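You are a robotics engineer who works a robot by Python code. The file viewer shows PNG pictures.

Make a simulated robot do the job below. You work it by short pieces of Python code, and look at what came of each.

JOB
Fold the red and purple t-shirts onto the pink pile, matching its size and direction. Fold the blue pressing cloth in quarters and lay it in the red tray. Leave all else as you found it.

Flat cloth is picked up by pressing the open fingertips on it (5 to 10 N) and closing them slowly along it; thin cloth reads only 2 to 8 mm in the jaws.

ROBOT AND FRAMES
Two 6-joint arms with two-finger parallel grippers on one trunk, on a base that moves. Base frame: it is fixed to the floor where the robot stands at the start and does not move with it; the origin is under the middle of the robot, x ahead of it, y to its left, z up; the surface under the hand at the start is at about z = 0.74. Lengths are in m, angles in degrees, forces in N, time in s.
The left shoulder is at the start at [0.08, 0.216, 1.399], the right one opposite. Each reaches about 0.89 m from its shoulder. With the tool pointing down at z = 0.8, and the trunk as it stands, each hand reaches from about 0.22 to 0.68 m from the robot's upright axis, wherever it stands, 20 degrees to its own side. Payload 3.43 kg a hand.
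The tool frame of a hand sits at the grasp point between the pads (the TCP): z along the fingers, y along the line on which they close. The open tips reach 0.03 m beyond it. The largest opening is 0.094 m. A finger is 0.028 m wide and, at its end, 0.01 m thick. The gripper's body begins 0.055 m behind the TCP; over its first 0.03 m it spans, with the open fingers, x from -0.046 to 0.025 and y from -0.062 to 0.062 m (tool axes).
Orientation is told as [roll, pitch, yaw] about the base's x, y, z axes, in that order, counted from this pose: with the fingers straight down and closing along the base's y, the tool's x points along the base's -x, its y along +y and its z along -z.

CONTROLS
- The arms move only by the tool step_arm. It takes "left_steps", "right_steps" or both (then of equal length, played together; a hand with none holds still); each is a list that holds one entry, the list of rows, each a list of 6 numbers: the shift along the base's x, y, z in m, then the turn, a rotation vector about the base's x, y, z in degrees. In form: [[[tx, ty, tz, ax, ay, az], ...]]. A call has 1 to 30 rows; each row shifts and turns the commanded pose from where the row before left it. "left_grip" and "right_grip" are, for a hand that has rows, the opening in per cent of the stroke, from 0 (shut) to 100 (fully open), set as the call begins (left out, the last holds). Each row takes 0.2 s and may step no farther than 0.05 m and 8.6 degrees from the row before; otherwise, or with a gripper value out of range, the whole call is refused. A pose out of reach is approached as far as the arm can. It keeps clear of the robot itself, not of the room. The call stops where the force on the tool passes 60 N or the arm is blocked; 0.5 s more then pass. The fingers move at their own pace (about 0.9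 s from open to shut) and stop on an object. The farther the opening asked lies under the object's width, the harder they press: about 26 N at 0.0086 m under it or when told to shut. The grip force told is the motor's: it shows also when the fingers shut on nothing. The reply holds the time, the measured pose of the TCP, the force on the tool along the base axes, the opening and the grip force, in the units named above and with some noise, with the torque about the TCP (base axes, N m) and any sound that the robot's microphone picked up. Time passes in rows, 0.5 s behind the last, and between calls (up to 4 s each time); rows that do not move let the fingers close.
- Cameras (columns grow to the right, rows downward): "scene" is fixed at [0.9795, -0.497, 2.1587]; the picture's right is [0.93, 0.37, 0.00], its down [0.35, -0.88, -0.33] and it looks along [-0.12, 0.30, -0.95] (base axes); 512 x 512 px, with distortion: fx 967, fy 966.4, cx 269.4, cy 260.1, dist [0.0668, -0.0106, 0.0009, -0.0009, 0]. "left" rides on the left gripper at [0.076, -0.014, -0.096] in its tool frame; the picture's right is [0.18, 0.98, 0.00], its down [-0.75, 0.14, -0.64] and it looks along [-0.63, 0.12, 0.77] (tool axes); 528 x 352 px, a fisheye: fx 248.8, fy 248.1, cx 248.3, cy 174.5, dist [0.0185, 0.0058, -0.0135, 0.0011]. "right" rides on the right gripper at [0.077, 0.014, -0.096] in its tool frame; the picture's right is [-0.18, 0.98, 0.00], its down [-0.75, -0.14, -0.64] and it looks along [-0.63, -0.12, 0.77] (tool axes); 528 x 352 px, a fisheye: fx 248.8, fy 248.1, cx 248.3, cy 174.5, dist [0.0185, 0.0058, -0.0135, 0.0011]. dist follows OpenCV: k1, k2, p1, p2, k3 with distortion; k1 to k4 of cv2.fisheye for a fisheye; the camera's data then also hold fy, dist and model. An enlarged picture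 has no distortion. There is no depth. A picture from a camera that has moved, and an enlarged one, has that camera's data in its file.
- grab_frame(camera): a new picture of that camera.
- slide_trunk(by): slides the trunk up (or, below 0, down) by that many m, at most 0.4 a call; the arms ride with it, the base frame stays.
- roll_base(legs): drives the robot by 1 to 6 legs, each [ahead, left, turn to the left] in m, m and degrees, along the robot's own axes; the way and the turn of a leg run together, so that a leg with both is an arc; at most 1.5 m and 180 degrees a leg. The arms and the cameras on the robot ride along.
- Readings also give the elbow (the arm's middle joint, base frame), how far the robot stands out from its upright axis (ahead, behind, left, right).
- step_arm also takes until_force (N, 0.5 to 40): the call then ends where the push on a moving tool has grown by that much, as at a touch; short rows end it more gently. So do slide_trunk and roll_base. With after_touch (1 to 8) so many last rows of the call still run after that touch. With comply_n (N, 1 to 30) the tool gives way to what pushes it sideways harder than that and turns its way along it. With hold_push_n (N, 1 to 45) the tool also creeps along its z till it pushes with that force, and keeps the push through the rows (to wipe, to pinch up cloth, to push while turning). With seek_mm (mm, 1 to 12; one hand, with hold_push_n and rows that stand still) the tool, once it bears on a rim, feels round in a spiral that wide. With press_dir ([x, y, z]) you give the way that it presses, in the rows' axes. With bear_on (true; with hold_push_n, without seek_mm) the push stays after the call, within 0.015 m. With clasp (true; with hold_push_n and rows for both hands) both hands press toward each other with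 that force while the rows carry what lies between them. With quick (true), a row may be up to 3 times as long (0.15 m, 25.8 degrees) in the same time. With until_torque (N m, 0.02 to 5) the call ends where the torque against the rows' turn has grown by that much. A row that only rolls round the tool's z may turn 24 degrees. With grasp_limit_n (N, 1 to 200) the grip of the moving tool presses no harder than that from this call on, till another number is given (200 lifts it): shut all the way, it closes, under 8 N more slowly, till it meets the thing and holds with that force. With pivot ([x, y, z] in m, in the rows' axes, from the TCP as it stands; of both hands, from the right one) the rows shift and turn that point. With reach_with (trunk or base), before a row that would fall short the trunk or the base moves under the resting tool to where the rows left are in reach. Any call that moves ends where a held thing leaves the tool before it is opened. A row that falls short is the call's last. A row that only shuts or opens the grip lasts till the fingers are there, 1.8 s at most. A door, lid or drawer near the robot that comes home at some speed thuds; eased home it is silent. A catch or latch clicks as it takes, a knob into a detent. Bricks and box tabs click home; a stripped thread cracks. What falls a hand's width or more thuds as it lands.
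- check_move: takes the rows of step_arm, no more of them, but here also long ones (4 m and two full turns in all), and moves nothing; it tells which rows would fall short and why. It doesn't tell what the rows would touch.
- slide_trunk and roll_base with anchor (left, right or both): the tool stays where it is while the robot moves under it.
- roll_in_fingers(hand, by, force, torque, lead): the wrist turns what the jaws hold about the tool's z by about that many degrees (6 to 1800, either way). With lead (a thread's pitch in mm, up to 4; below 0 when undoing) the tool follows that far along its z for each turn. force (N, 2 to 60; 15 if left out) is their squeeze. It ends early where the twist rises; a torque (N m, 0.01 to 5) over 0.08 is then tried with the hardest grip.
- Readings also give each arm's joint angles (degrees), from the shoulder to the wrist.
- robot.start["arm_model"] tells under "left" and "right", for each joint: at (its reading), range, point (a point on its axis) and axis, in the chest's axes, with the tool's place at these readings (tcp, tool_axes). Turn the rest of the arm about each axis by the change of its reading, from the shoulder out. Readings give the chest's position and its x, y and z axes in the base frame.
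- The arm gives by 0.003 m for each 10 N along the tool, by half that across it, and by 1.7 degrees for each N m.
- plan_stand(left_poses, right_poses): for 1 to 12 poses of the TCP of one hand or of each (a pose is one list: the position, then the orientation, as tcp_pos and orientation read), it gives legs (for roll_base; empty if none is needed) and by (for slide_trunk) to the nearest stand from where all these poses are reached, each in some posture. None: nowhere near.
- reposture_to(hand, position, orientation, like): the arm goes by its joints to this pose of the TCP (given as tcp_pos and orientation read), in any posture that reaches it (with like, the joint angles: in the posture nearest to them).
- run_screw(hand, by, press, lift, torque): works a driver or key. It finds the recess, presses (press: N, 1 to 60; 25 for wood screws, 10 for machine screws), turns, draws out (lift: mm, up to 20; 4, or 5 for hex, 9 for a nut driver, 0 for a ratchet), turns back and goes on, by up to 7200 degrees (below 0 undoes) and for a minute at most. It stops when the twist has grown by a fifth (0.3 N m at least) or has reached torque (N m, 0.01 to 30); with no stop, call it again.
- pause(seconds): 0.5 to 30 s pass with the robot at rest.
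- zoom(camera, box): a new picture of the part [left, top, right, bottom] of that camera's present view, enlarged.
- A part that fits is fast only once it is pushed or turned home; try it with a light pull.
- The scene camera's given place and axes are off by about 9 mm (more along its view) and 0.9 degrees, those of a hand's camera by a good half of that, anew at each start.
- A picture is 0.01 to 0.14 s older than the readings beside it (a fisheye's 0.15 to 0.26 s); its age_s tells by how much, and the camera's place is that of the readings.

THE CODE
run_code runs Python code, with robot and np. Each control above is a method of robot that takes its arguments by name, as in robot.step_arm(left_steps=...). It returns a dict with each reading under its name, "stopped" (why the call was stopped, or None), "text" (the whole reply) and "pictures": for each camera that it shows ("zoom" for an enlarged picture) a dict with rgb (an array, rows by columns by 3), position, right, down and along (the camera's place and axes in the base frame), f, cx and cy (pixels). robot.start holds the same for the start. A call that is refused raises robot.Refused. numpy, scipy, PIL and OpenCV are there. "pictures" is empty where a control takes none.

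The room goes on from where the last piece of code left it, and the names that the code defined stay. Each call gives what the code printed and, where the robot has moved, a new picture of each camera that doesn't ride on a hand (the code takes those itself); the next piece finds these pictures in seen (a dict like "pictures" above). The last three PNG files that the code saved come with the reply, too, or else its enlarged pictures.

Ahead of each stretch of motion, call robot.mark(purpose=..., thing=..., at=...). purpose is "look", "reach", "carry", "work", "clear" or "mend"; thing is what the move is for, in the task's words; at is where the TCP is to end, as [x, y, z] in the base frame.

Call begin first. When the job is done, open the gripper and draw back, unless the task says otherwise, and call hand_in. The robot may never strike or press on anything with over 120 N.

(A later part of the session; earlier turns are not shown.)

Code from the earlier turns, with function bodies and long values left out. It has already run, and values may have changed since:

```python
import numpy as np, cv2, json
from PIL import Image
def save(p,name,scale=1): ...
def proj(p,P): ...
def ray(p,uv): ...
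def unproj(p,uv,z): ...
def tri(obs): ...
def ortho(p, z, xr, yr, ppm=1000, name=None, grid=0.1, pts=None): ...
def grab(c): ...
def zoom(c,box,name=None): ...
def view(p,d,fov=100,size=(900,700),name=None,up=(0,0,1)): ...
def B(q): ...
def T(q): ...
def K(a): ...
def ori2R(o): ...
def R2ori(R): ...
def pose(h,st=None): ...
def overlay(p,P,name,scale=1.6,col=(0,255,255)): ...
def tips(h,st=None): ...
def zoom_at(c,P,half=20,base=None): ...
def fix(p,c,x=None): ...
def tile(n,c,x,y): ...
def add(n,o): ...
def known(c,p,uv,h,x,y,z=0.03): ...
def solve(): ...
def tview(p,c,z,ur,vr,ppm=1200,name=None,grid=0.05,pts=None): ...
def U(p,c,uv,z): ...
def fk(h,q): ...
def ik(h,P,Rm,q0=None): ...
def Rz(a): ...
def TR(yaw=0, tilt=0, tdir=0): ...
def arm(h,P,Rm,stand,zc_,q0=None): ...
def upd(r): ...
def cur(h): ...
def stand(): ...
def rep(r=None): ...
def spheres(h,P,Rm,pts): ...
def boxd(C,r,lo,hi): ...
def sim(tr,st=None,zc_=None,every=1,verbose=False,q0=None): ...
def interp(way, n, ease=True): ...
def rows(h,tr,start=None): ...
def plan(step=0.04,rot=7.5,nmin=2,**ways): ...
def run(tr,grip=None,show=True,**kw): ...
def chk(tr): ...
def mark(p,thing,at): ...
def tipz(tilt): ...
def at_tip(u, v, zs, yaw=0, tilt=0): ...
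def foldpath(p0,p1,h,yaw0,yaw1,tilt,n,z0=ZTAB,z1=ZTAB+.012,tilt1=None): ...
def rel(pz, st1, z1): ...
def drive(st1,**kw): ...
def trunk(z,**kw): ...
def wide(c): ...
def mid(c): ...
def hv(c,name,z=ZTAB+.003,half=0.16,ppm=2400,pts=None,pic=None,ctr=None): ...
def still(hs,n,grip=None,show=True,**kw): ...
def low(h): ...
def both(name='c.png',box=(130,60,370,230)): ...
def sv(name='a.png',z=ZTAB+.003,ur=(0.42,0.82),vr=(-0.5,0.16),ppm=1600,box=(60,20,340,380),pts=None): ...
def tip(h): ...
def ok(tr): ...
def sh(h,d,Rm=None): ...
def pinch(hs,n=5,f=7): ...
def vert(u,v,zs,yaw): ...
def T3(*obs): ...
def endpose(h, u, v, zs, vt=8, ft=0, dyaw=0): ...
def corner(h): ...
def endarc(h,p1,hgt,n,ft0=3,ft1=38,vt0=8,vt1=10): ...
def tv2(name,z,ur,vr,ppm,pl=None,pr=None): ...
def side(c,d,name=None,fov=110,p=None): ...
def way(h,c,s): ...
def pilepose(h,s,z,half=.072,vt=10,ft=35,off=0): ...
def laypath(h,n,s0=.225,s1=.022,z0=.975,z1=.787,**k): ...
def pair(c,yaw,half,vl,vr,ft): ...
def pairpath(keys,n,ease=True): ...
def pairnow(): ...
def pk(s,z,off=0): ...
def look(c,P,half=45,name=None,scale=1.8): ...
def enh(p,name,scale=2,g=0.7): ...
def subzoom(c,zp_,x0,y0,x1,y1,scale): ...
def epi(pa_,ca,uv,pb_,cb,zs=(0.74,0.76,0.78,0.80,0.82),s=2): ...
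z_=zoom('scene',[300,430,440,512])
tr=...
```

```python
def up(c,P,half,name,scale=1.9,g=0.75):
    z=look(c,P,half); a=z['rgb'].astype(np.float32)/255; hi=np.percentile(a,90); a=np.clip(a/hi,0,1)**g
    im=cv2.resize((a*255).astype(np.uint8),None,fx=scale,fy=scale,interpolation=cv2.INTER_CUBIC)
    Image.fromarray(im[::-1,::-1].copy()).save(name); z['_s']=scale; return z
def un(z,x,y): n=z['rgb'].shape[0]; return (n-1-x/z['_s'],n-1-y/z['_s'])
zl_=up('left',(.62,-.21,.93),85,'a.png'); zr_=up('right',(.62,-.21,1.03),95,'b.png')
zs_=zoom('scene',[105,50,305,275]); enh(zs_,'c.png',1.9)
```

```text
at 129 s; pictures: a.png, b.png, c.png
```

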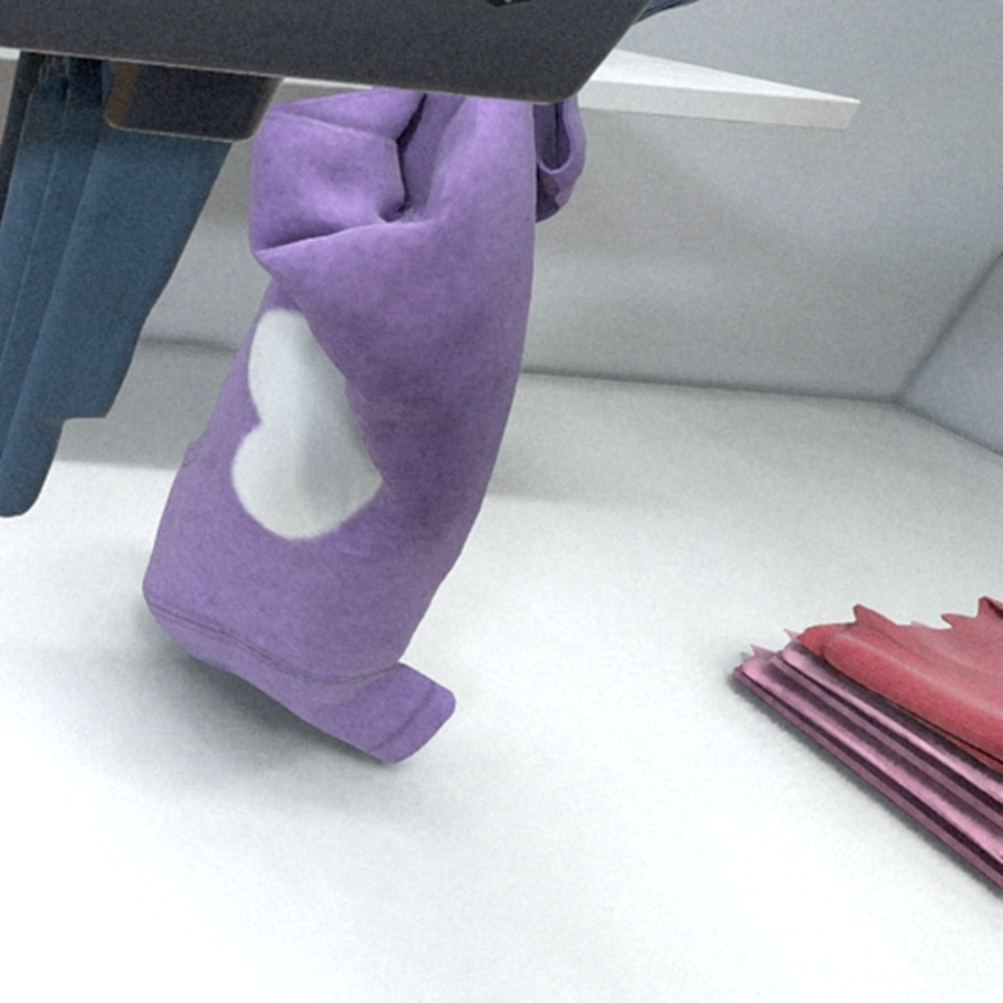

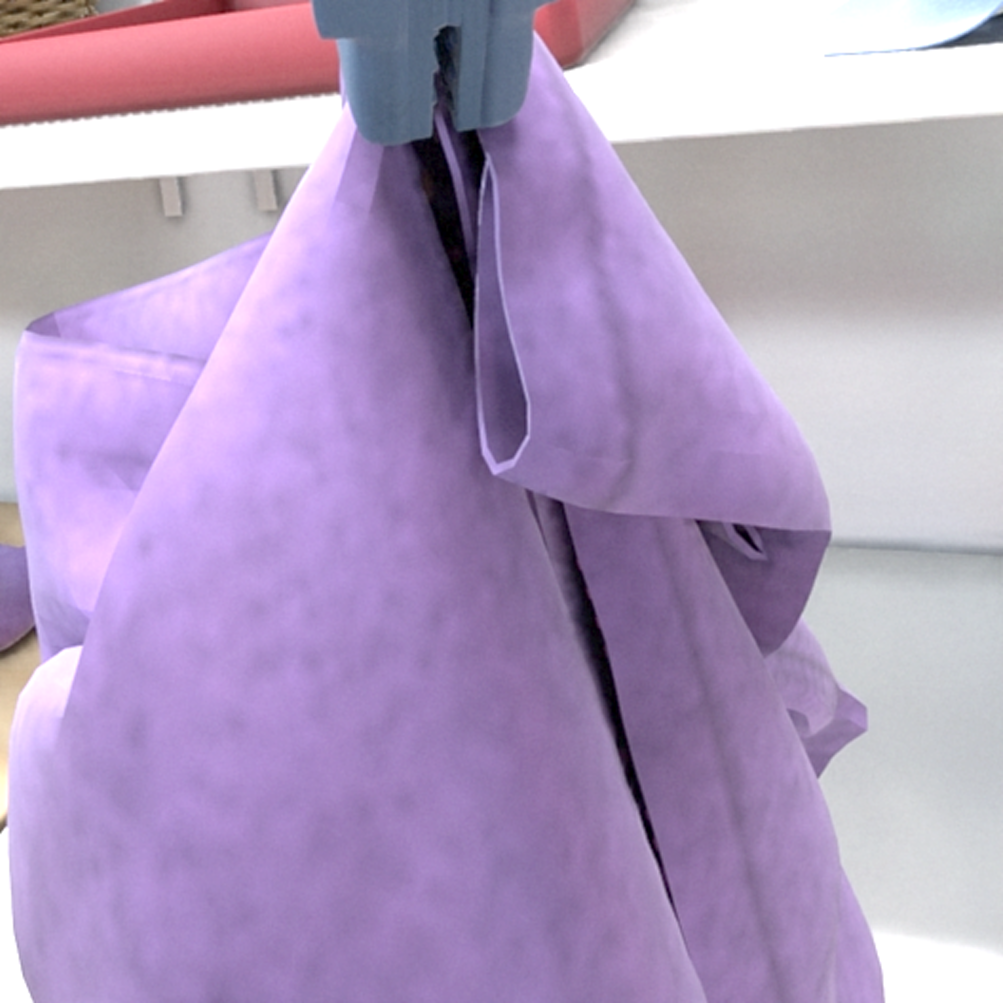

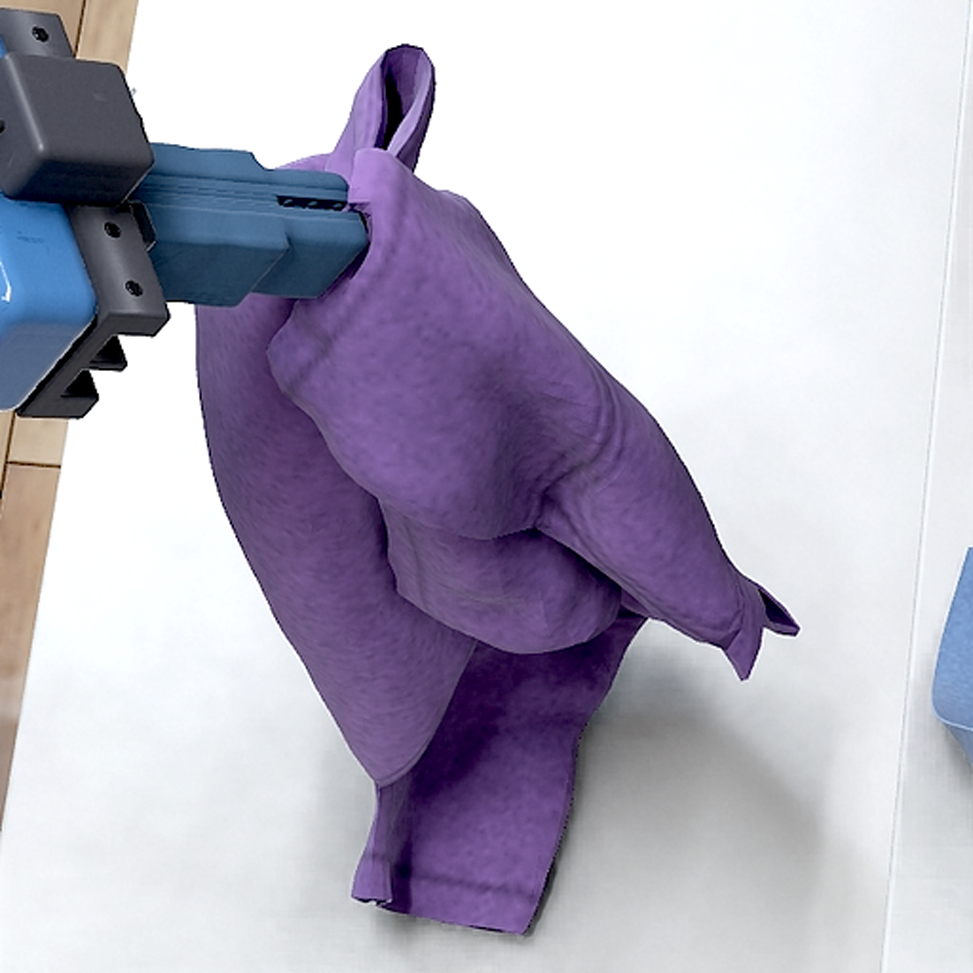

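```python
z1_=zoom('scene',[170,140,260,230]); enh(z1_,'a.png',1.9,0.6)
z2_=zoom('right',[140,0,300,110]); a=np.clip(z2_['rgb']/np.percentile(z2_['rgb'],90),0,1)**.7; Image.fromarray((a[::-1,::-1]*255).astype(np.uint8)).resize((1000,1000),Image.LANCZOS).save('b.png')
```

```text
at 129 s; pictures: a.png, b.png
```

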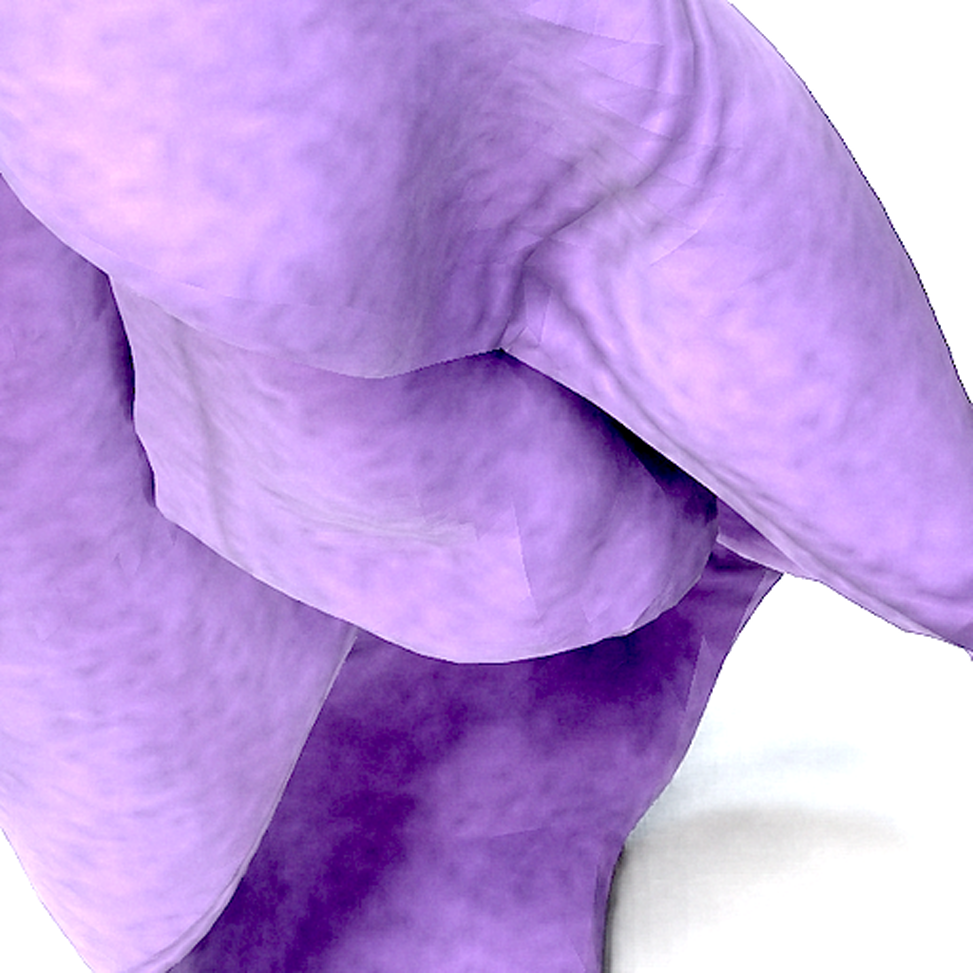

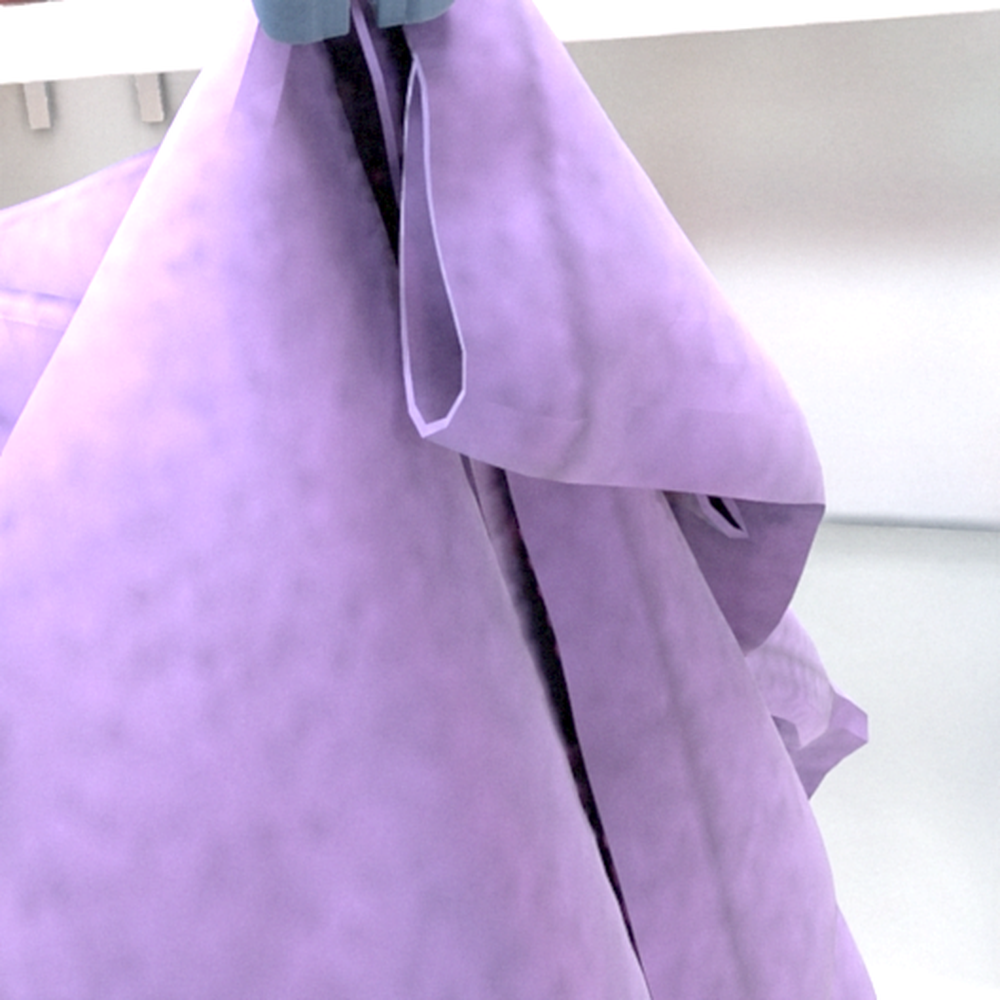

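```python
z1_=zoom('scene',[155,50,215,110]); enh(z1_,'a.png',1.9,0.6)
z2_=zoom('right',[265,55,365,155]); a=np.clip(z2_['rgb']/np.percentile(z2_['rgb'],90),0,1)**.8; Image.fromarray((a[::-1,::-1]*255).astype(np.uint8)).resize((1000,1000),Image.LANCZOS).save('b.png')
z3_=up('left',(.64,-.17,1.03),35,'c.png')
```

```text
at 129 s; pictures: a.png, b.png, c.png
```

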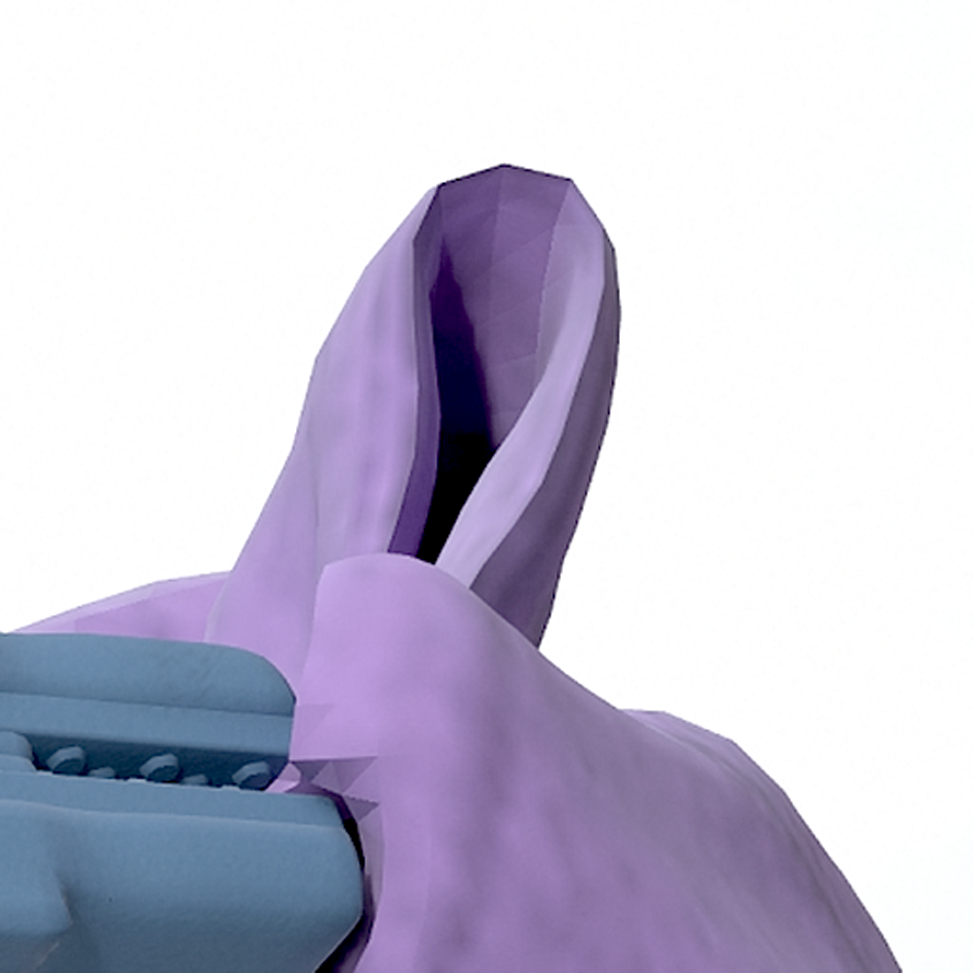

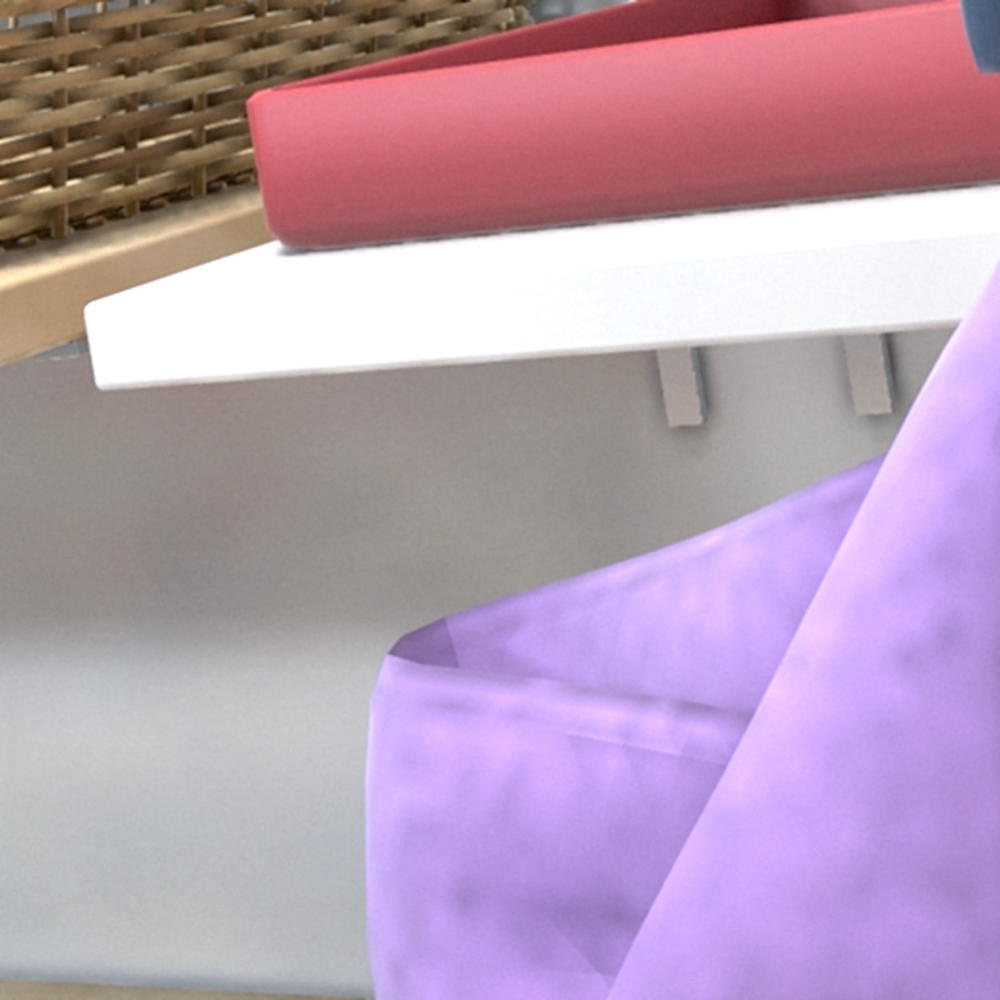

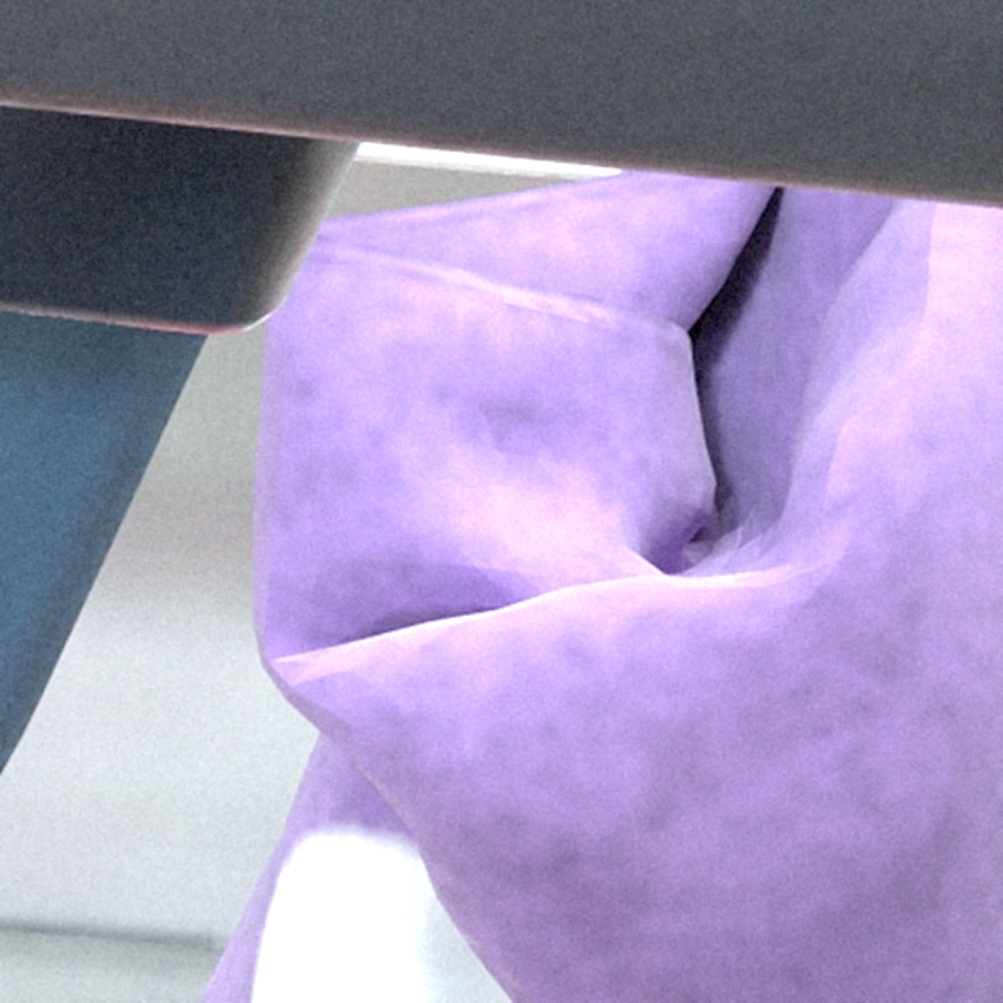

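```python
print(tip('right')); 
for z in(1.0,1.03): print(U(zs_,'scene',(615/1.9,385/1.9),z).round(3))
print('collar',T3((zs_,'scene',(746/1.9,678/1.9)),(zr_,'right',un(zr_,866,722))))
tr=plan(step=.04,right=[at_tip(.58,-.22,1.26,65,55)],left=[at_tip(.50,.03,1.16,-30,40),at_tip(.58,-.03,1.22,-60,45)])
sim(tr,every=3,verbose=True)
if ok(tr):
    mark('mend','purple t-shirt',tr['left'][-1][0]); run(tr,grip={'left':60,'right':None}); robot.pause(seconds=1)
    zl_=up('left',(.61,-.17,1.15),110,'a.png'); save(wide('left'),'b.png',1.8)
    zs_=zoom('scene',[80,0,310,260]); enh(zs_,'c.png',1.9)
```

```text
[ 0.60661723 -0.21512078  1.0996748 ]
[ 0.686 -0.195  1.   ]
[ 0.689 -0.209  1.03 ]
collar (array([ 0.7305, -0.2546,  0.9213]), array([0.0002, 0.0002]))
0 l q[ -4 -21 146   3 -98  -4] e0.000 sh0.356 tb0.405 r q[-12   3 121  13 -76 -14] e0.000 sh0.151 tb0.342 arms 0.205
3 l q[   2  -11  146   13 -104  -15] e0.000 sh0.308 tb0.439 r q[ -7   6 124  24 -84 -23] e0.000 sh0.168 tb0.345 arms 0.179
6 l q[   8    2  142   27 -109  -24] e0.000 sh0.259 tb0.425 r q[ -2  13 126  37 -96 -29] e0.000 sh0.199 tb0.354 arms 0.156
9 l q[   8   16  130   41 -114  -32] e0.000 sh0.227 tb0.399 r q[   2   20  125   48 -105  -32] e0.000 sh0.232 tb0.367 arms 0.131
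11 l q[   6   22  123   45 -114  -35] e0.000 sh0.219 tb0.399 r q[   3   23  124   53 -108  -32] e0.000 sh0.249 tb0.375 arms 0.120
12 rows 0.026 7.1 {'err': 0.0, 'shelf': 0.151, 'table': 0.342, 'arms': 0.12, 'lim': 0.53} every row is in reach
left [ 0.5739 -0.0198  1.2517] dir [ 0.35 -0.61 -0.71] y [ 0.87  0.5  -0.  ] w 0.0565 gf 0.1 F [-0.6  0.8 -2. ]
right [ 0.573  -0.2351  1.2887] dir [ 0.35  0.74 -0.57] y [-0.91  0.42  0.  ] w 0.0019 gf 26.0 F [-1.3  2.1  1.7]
stand [ 0.042 -0.15   0.1  ] 1.48 t 132.0
at 136 s; pictures: scene, a.png, b.png, c.png
```

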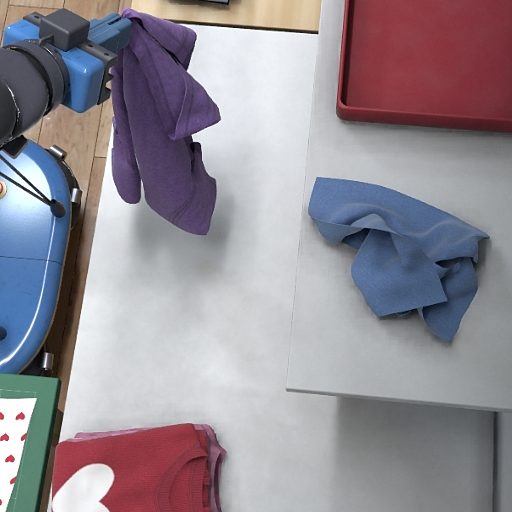

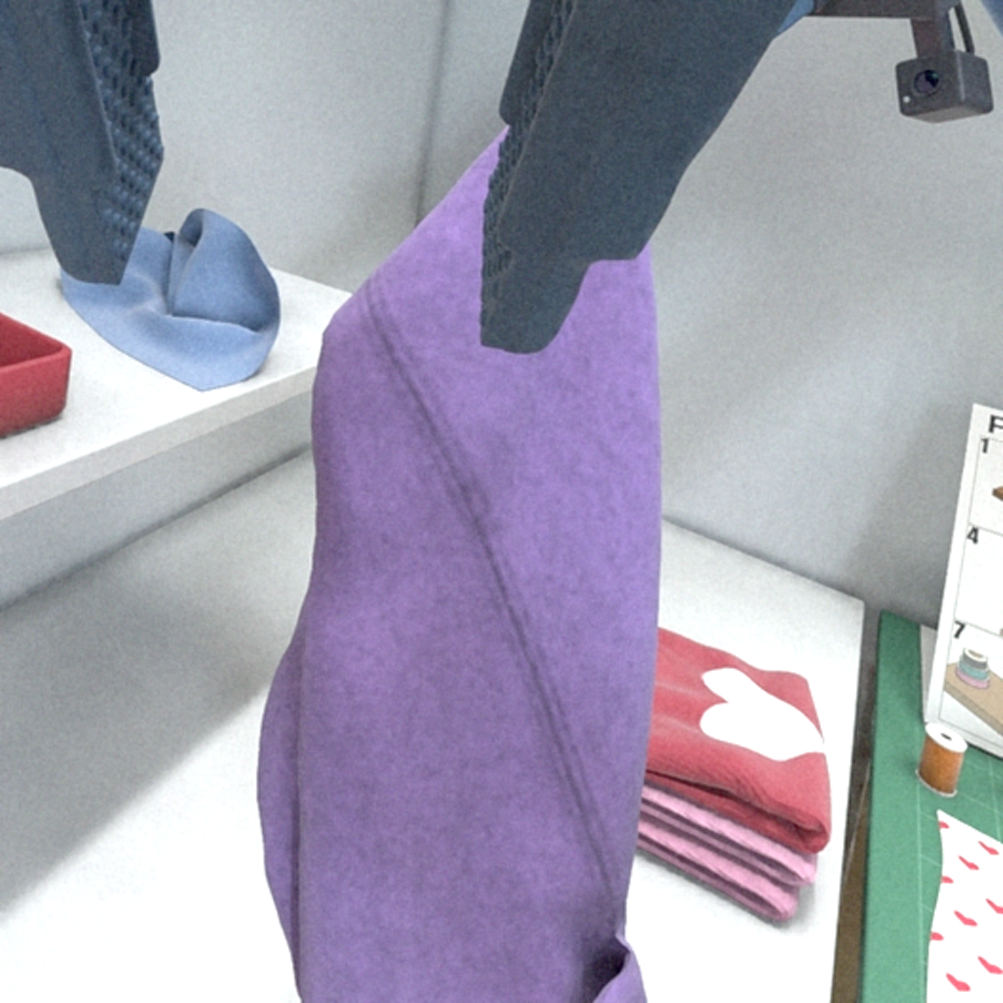

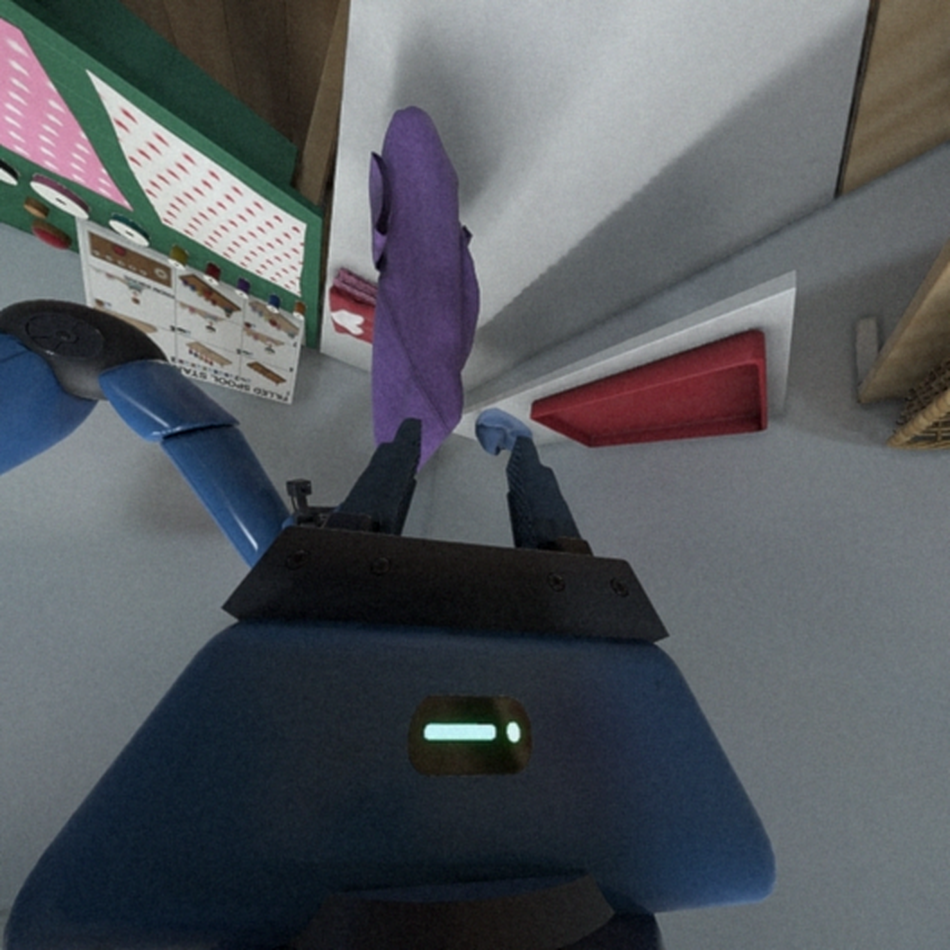

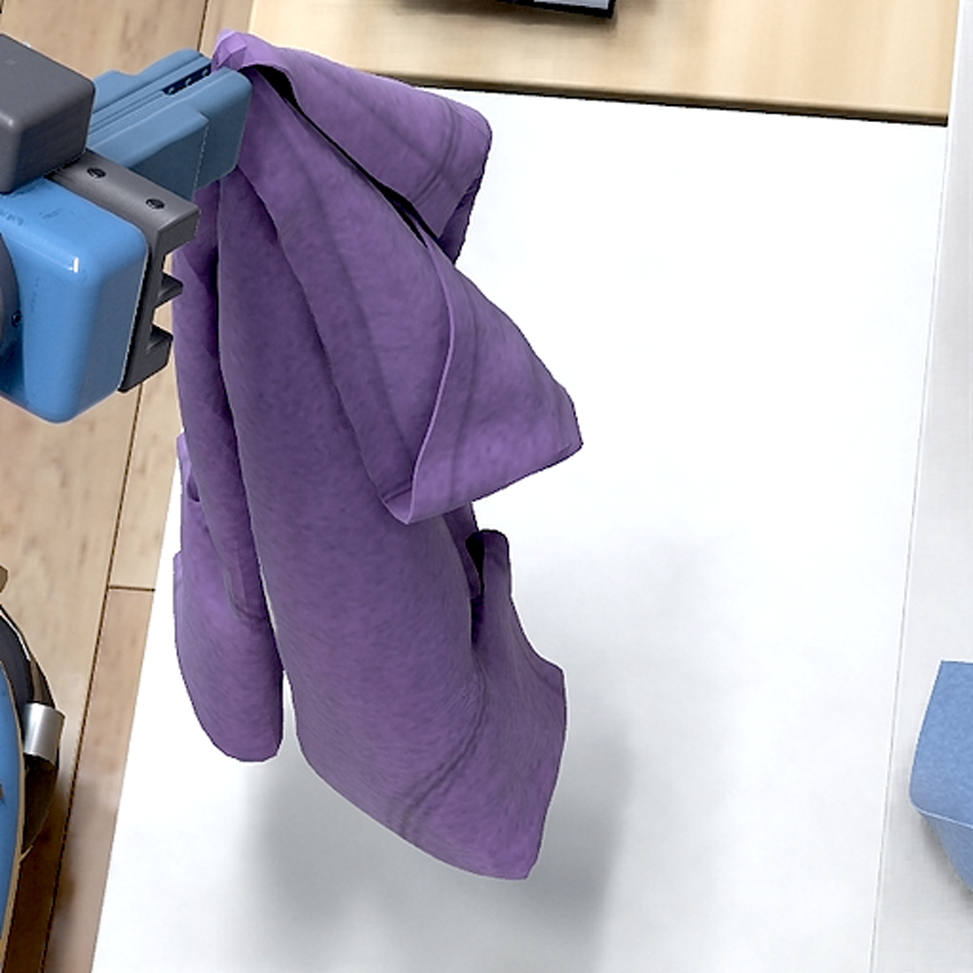

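```python
z1_=zoom('scene',[150,60,235,150]); enh(z1_,'a.png',1.9,0.6)
z2_=zoom('scene',[115,0,205,90]); enh(z2_,'b.png',1.9,0.6)
zr_=up('right',(.62,-.21,1.12),120,'c.png')
```

```text
at 136 s; pictures: a.png, b.png, c.png
```

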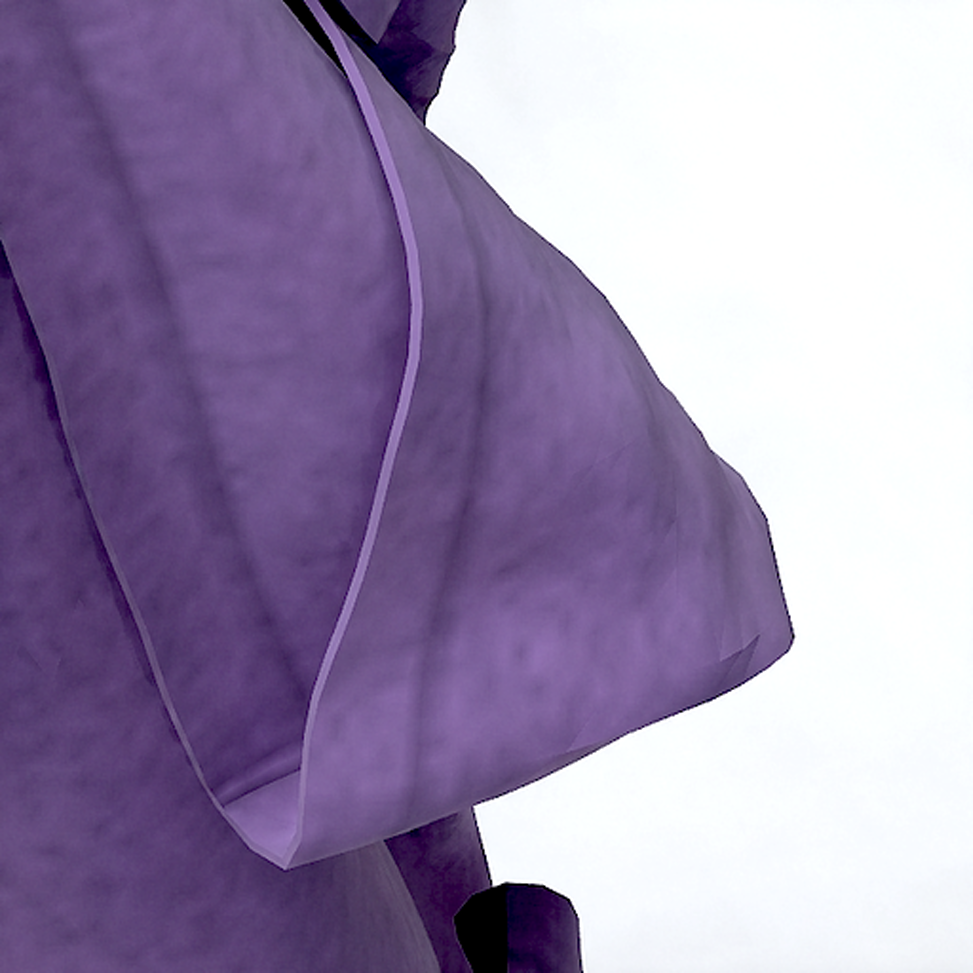

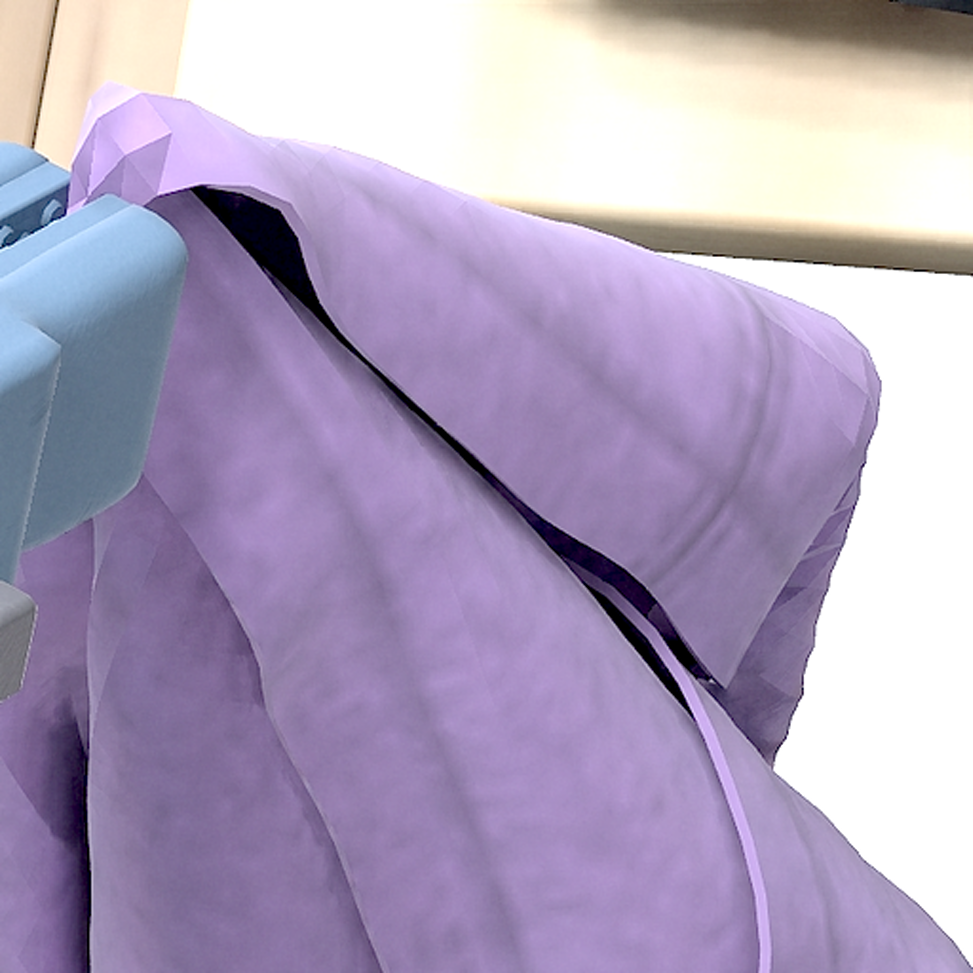

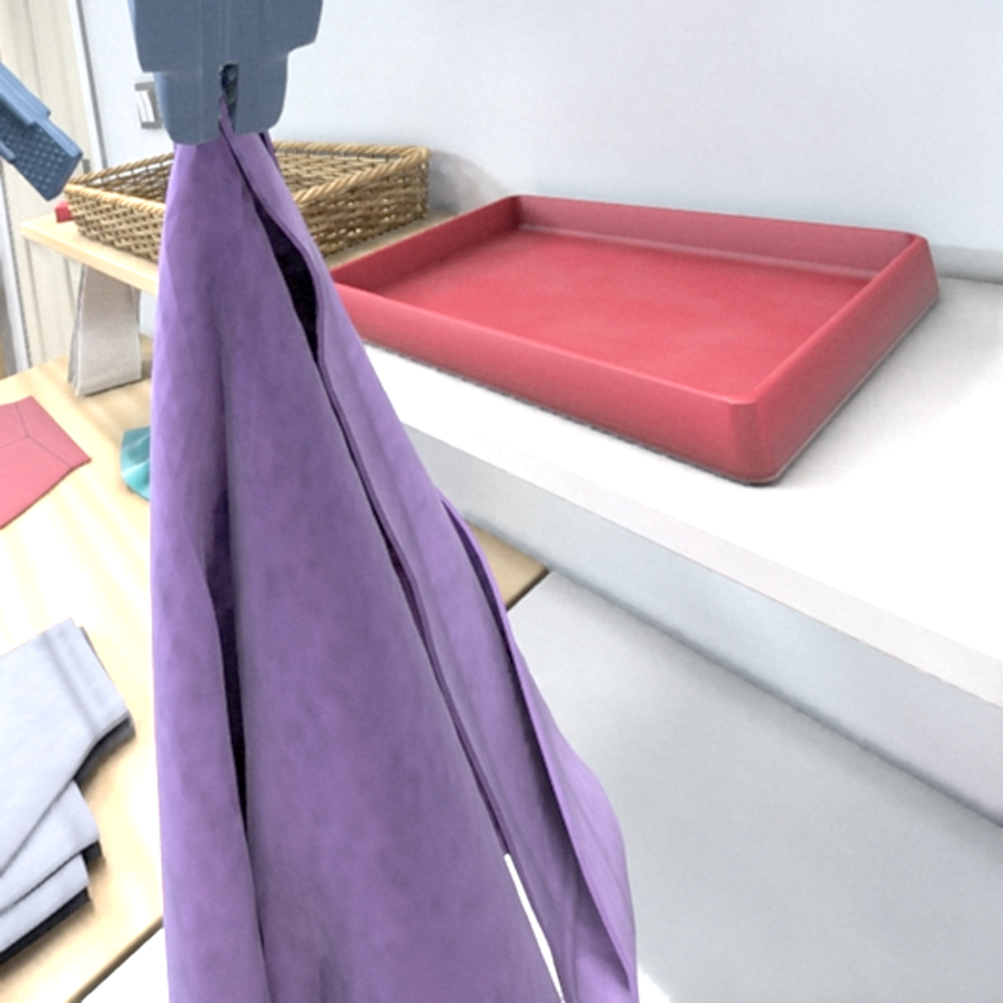

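```python
zw_=zoom('right',[120,0,330,60]); print(zw_['f'],zw_['cx'],zw_['cy'])
a=np.clip(zw_['rgb']/np.percentile(zw_['rgb'],90),0,1)**.7; Image.fromarray((a[::-1,::-1]*255).astype(np.uint8)).resize((1003,1003),Image.LANCZOS).save('a.png'); zw_['_s']=1.9
def epi_up(pa_,ca,uv,pb_,cb,zs):
    n=pb_['rgb'].shape[0]
    return [(z,((n-1-proj(fix(pb_,cb),unproj(fix(pa_,ca),uv,z)))*pb_['_s']).round(0).tolist(),U(pa_,ca,uv,z).round(3).tolist()) for z in zs]
print('B',epi_up(z1_,'scene',(286/1.9,868/1.9),zw_,'right',(1.0,1.03,1.06)))
print('outer',epi_up(z1_,'scene',(793/1.9,637/1.9),zw_,'right',(.95,1.0,1.05)))
print('A',epi_up(z2_,'scene',(650/1.9,595/1.9),zr_,'right',(1.17,1.19,1.21)))
print('A top corner',epi_up(z2_,'scene',(870/1.9,360/1.9),zl_,'left',(1.15,1.17,1.19)))
save(wide('right'),'b.png',1.8)
```

```text
480.7 331.3 609.2
B [(1.0, [760.0, 1564.0], [0.608, -0.204, 1.0]), (1.03, [820.0, 1443.0], [0.613, -0.218, 1.03]), (1.06, [886.0, 1310.0], [0.618, -0.232, 1.06])]
outer [(0.95, [716.0, 1209.0], [0.659, -0.142, 0.95]), (1.0, [780.0, 1069.0], [0.665, -0.168, 1.0]), (1.05, [853.0, 910.0], [0.671, -0.193, 1.05])]
A [(1.17, [327.0, 422.0], [0.624, -0.178, 1.17]), (1.19, [353.0, 355.0], [0.628, -0.189, 1.19]), (1.21, [380.0, 283.0], [0.632, -0.201, 1.21])]
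A top corner [(1.15, [302.0, 420.0], [0.641, -0.135, 1.15]), (1.17, [325.0, 347.0], [0.644, -0.147, 1.17]), (1.19, [345.0, 278.0], [0.647, -0.16, 1.19])]
at 136 s; pictures: a.png, b.png
```

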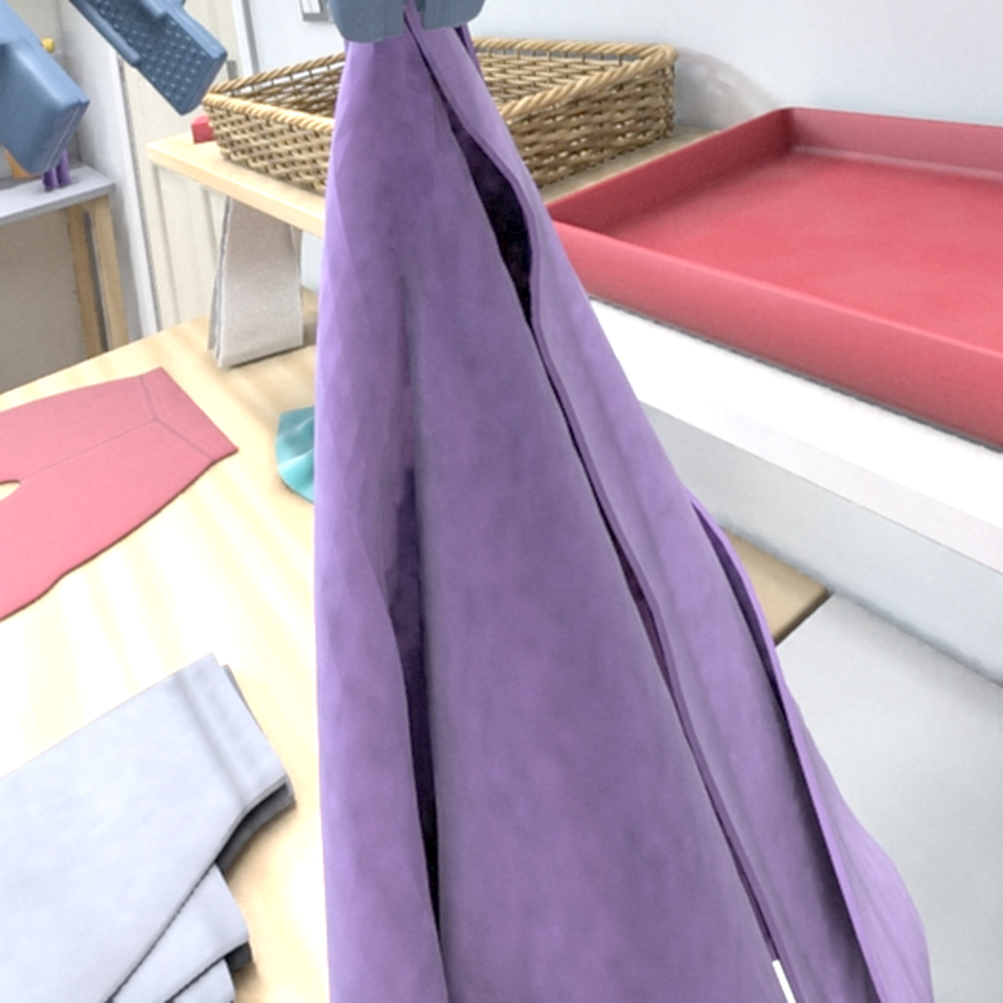

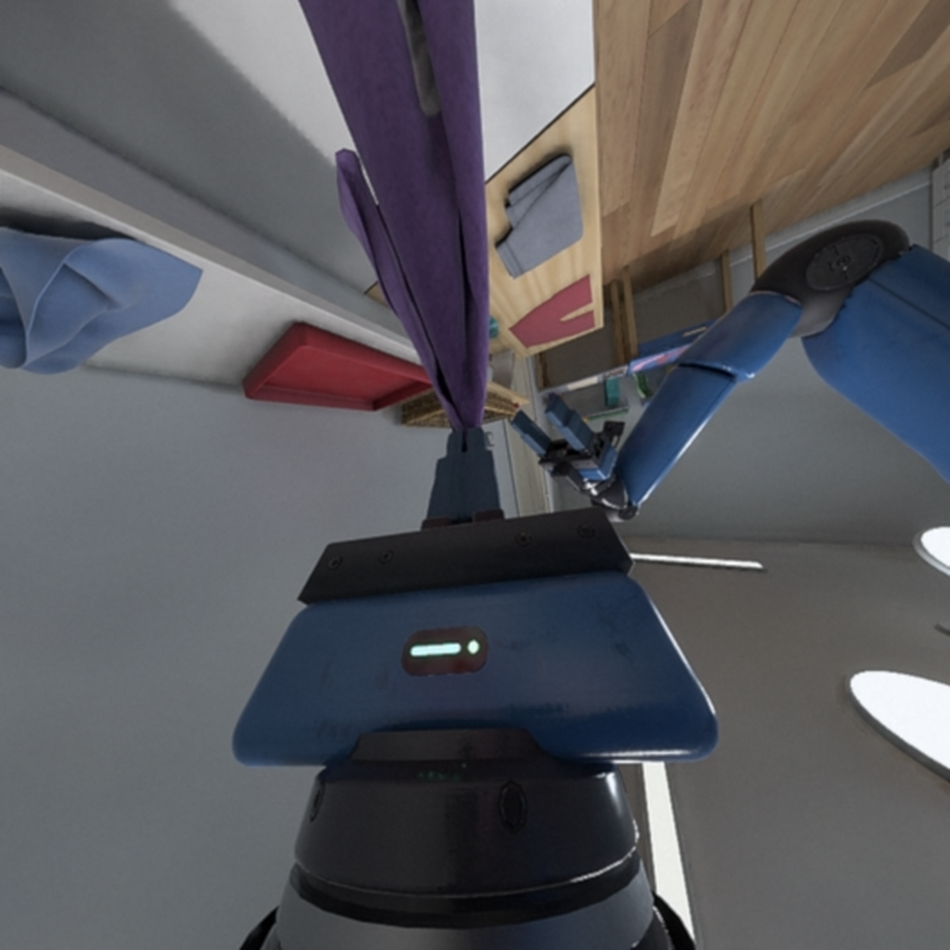

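```python
Bp,e=T3((z1_,'scene',(286/1.9,868/1.9)),(wide('right'),'right',K((347,149)))); print(Bp,e)
t0=tip('right'); t1=np.array([.56,-.22,1.28]); Bn=t1+Rz(-80)@(Bp-t0); print(Bn)
dirv=Rz(-35)@np.array([1.,0,0]); pre=Bn-dirv*.09+np.array([0,0,.035])
tr=plan(step=.035,rot=5.5,right=[at_tip(*t1,-15,55)],left=[at_tip(.52,-.06,1.16,-50,55),at_tip(*pre,-35,66)])
sim(tr,every=4,verbose=True)
if ok(tr):
    mark('reach','purple t-shirt',Bn); run(tr); upd(robot.pause(seconds=1))
    zl_=up('left',Bn,120,'a.png'); save(wide('left'),'b.png',1.8)
    zs_=zoom('scene',[50,0,290,260]); enh(zs_,'c.png',1.9)
```

```text
[ 0.6207 -0.2386  1.0783] [0.002 0.002]
[ 0.54857108 -0.26326537  1.09786585]
0 l q[   6   20  124   45 -113  -35] e0.000 sh0.219 tb0.398 r q[   3   22  125   51 -108  -31] e0.000 sh0.250 tb0.374 arms 0.119
4 l q[   5    7  132   43 -102  -36] e0.000 sh0.226 tb0.412 r q[  -2   18  134   37 -104  -20] e0.000 sh0.260 tb0.367 arms 0.117
8 l q[  0  -7 137  38 -86 -35] e0.000 sh0.245 tb0.408 r q[ -12   15  141   13 -102   -6] e0.000 sh0.275 tb0.367 arms 0.125
12 l q[-16 -16 139  24 -66 -23] e0.000 sh0.266 tb0.388 r q[ -25   16  142  -15 -103    7] e0.000 sh0.295 tb0.378 arms 0.105
16 l q[-35 -16 135   2 -55  -2] e0.000 sh0.279 tb0.378 r q[ -34   19  138  -36 -107   17] e0.000 sh0.301 tb0.396 arms 0.038
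18 l q[-41 -15 133  -7 -53   6] e0.000 sh0.282 tb0.376 r q[ -37   20  136  -43 -108   20] e0.000 sh0.300 tb0.403 arms 0.011
19 rows 0.017 5.3 {'err': 0.0, 'shelf': 0.219, 'table': 0.365, 'arms': 0.011, 'lim': 1.855} every row is in reach
left [ 0.4573 -0.1997  1.1574] dir [ 0.75 -0.52 -0.41] y [0.57 0.82 0.  ] w 0.0565 gf 0.1 F [ 0.8  1.2 -1.1]
right [ 0.5433 -0.215   1.3087] dir [ 0.79 -0.21 -0.57] y [ 0.26  0.97 -0.  ] w 0.0019 gf 26.0 F [ 1.6 -0.   0.1]
stand [ 0.042 -0.15   0.1  ] 1.48 t 140.1
at 142 s; pictures: scene, a.png, b.png, c.png
```

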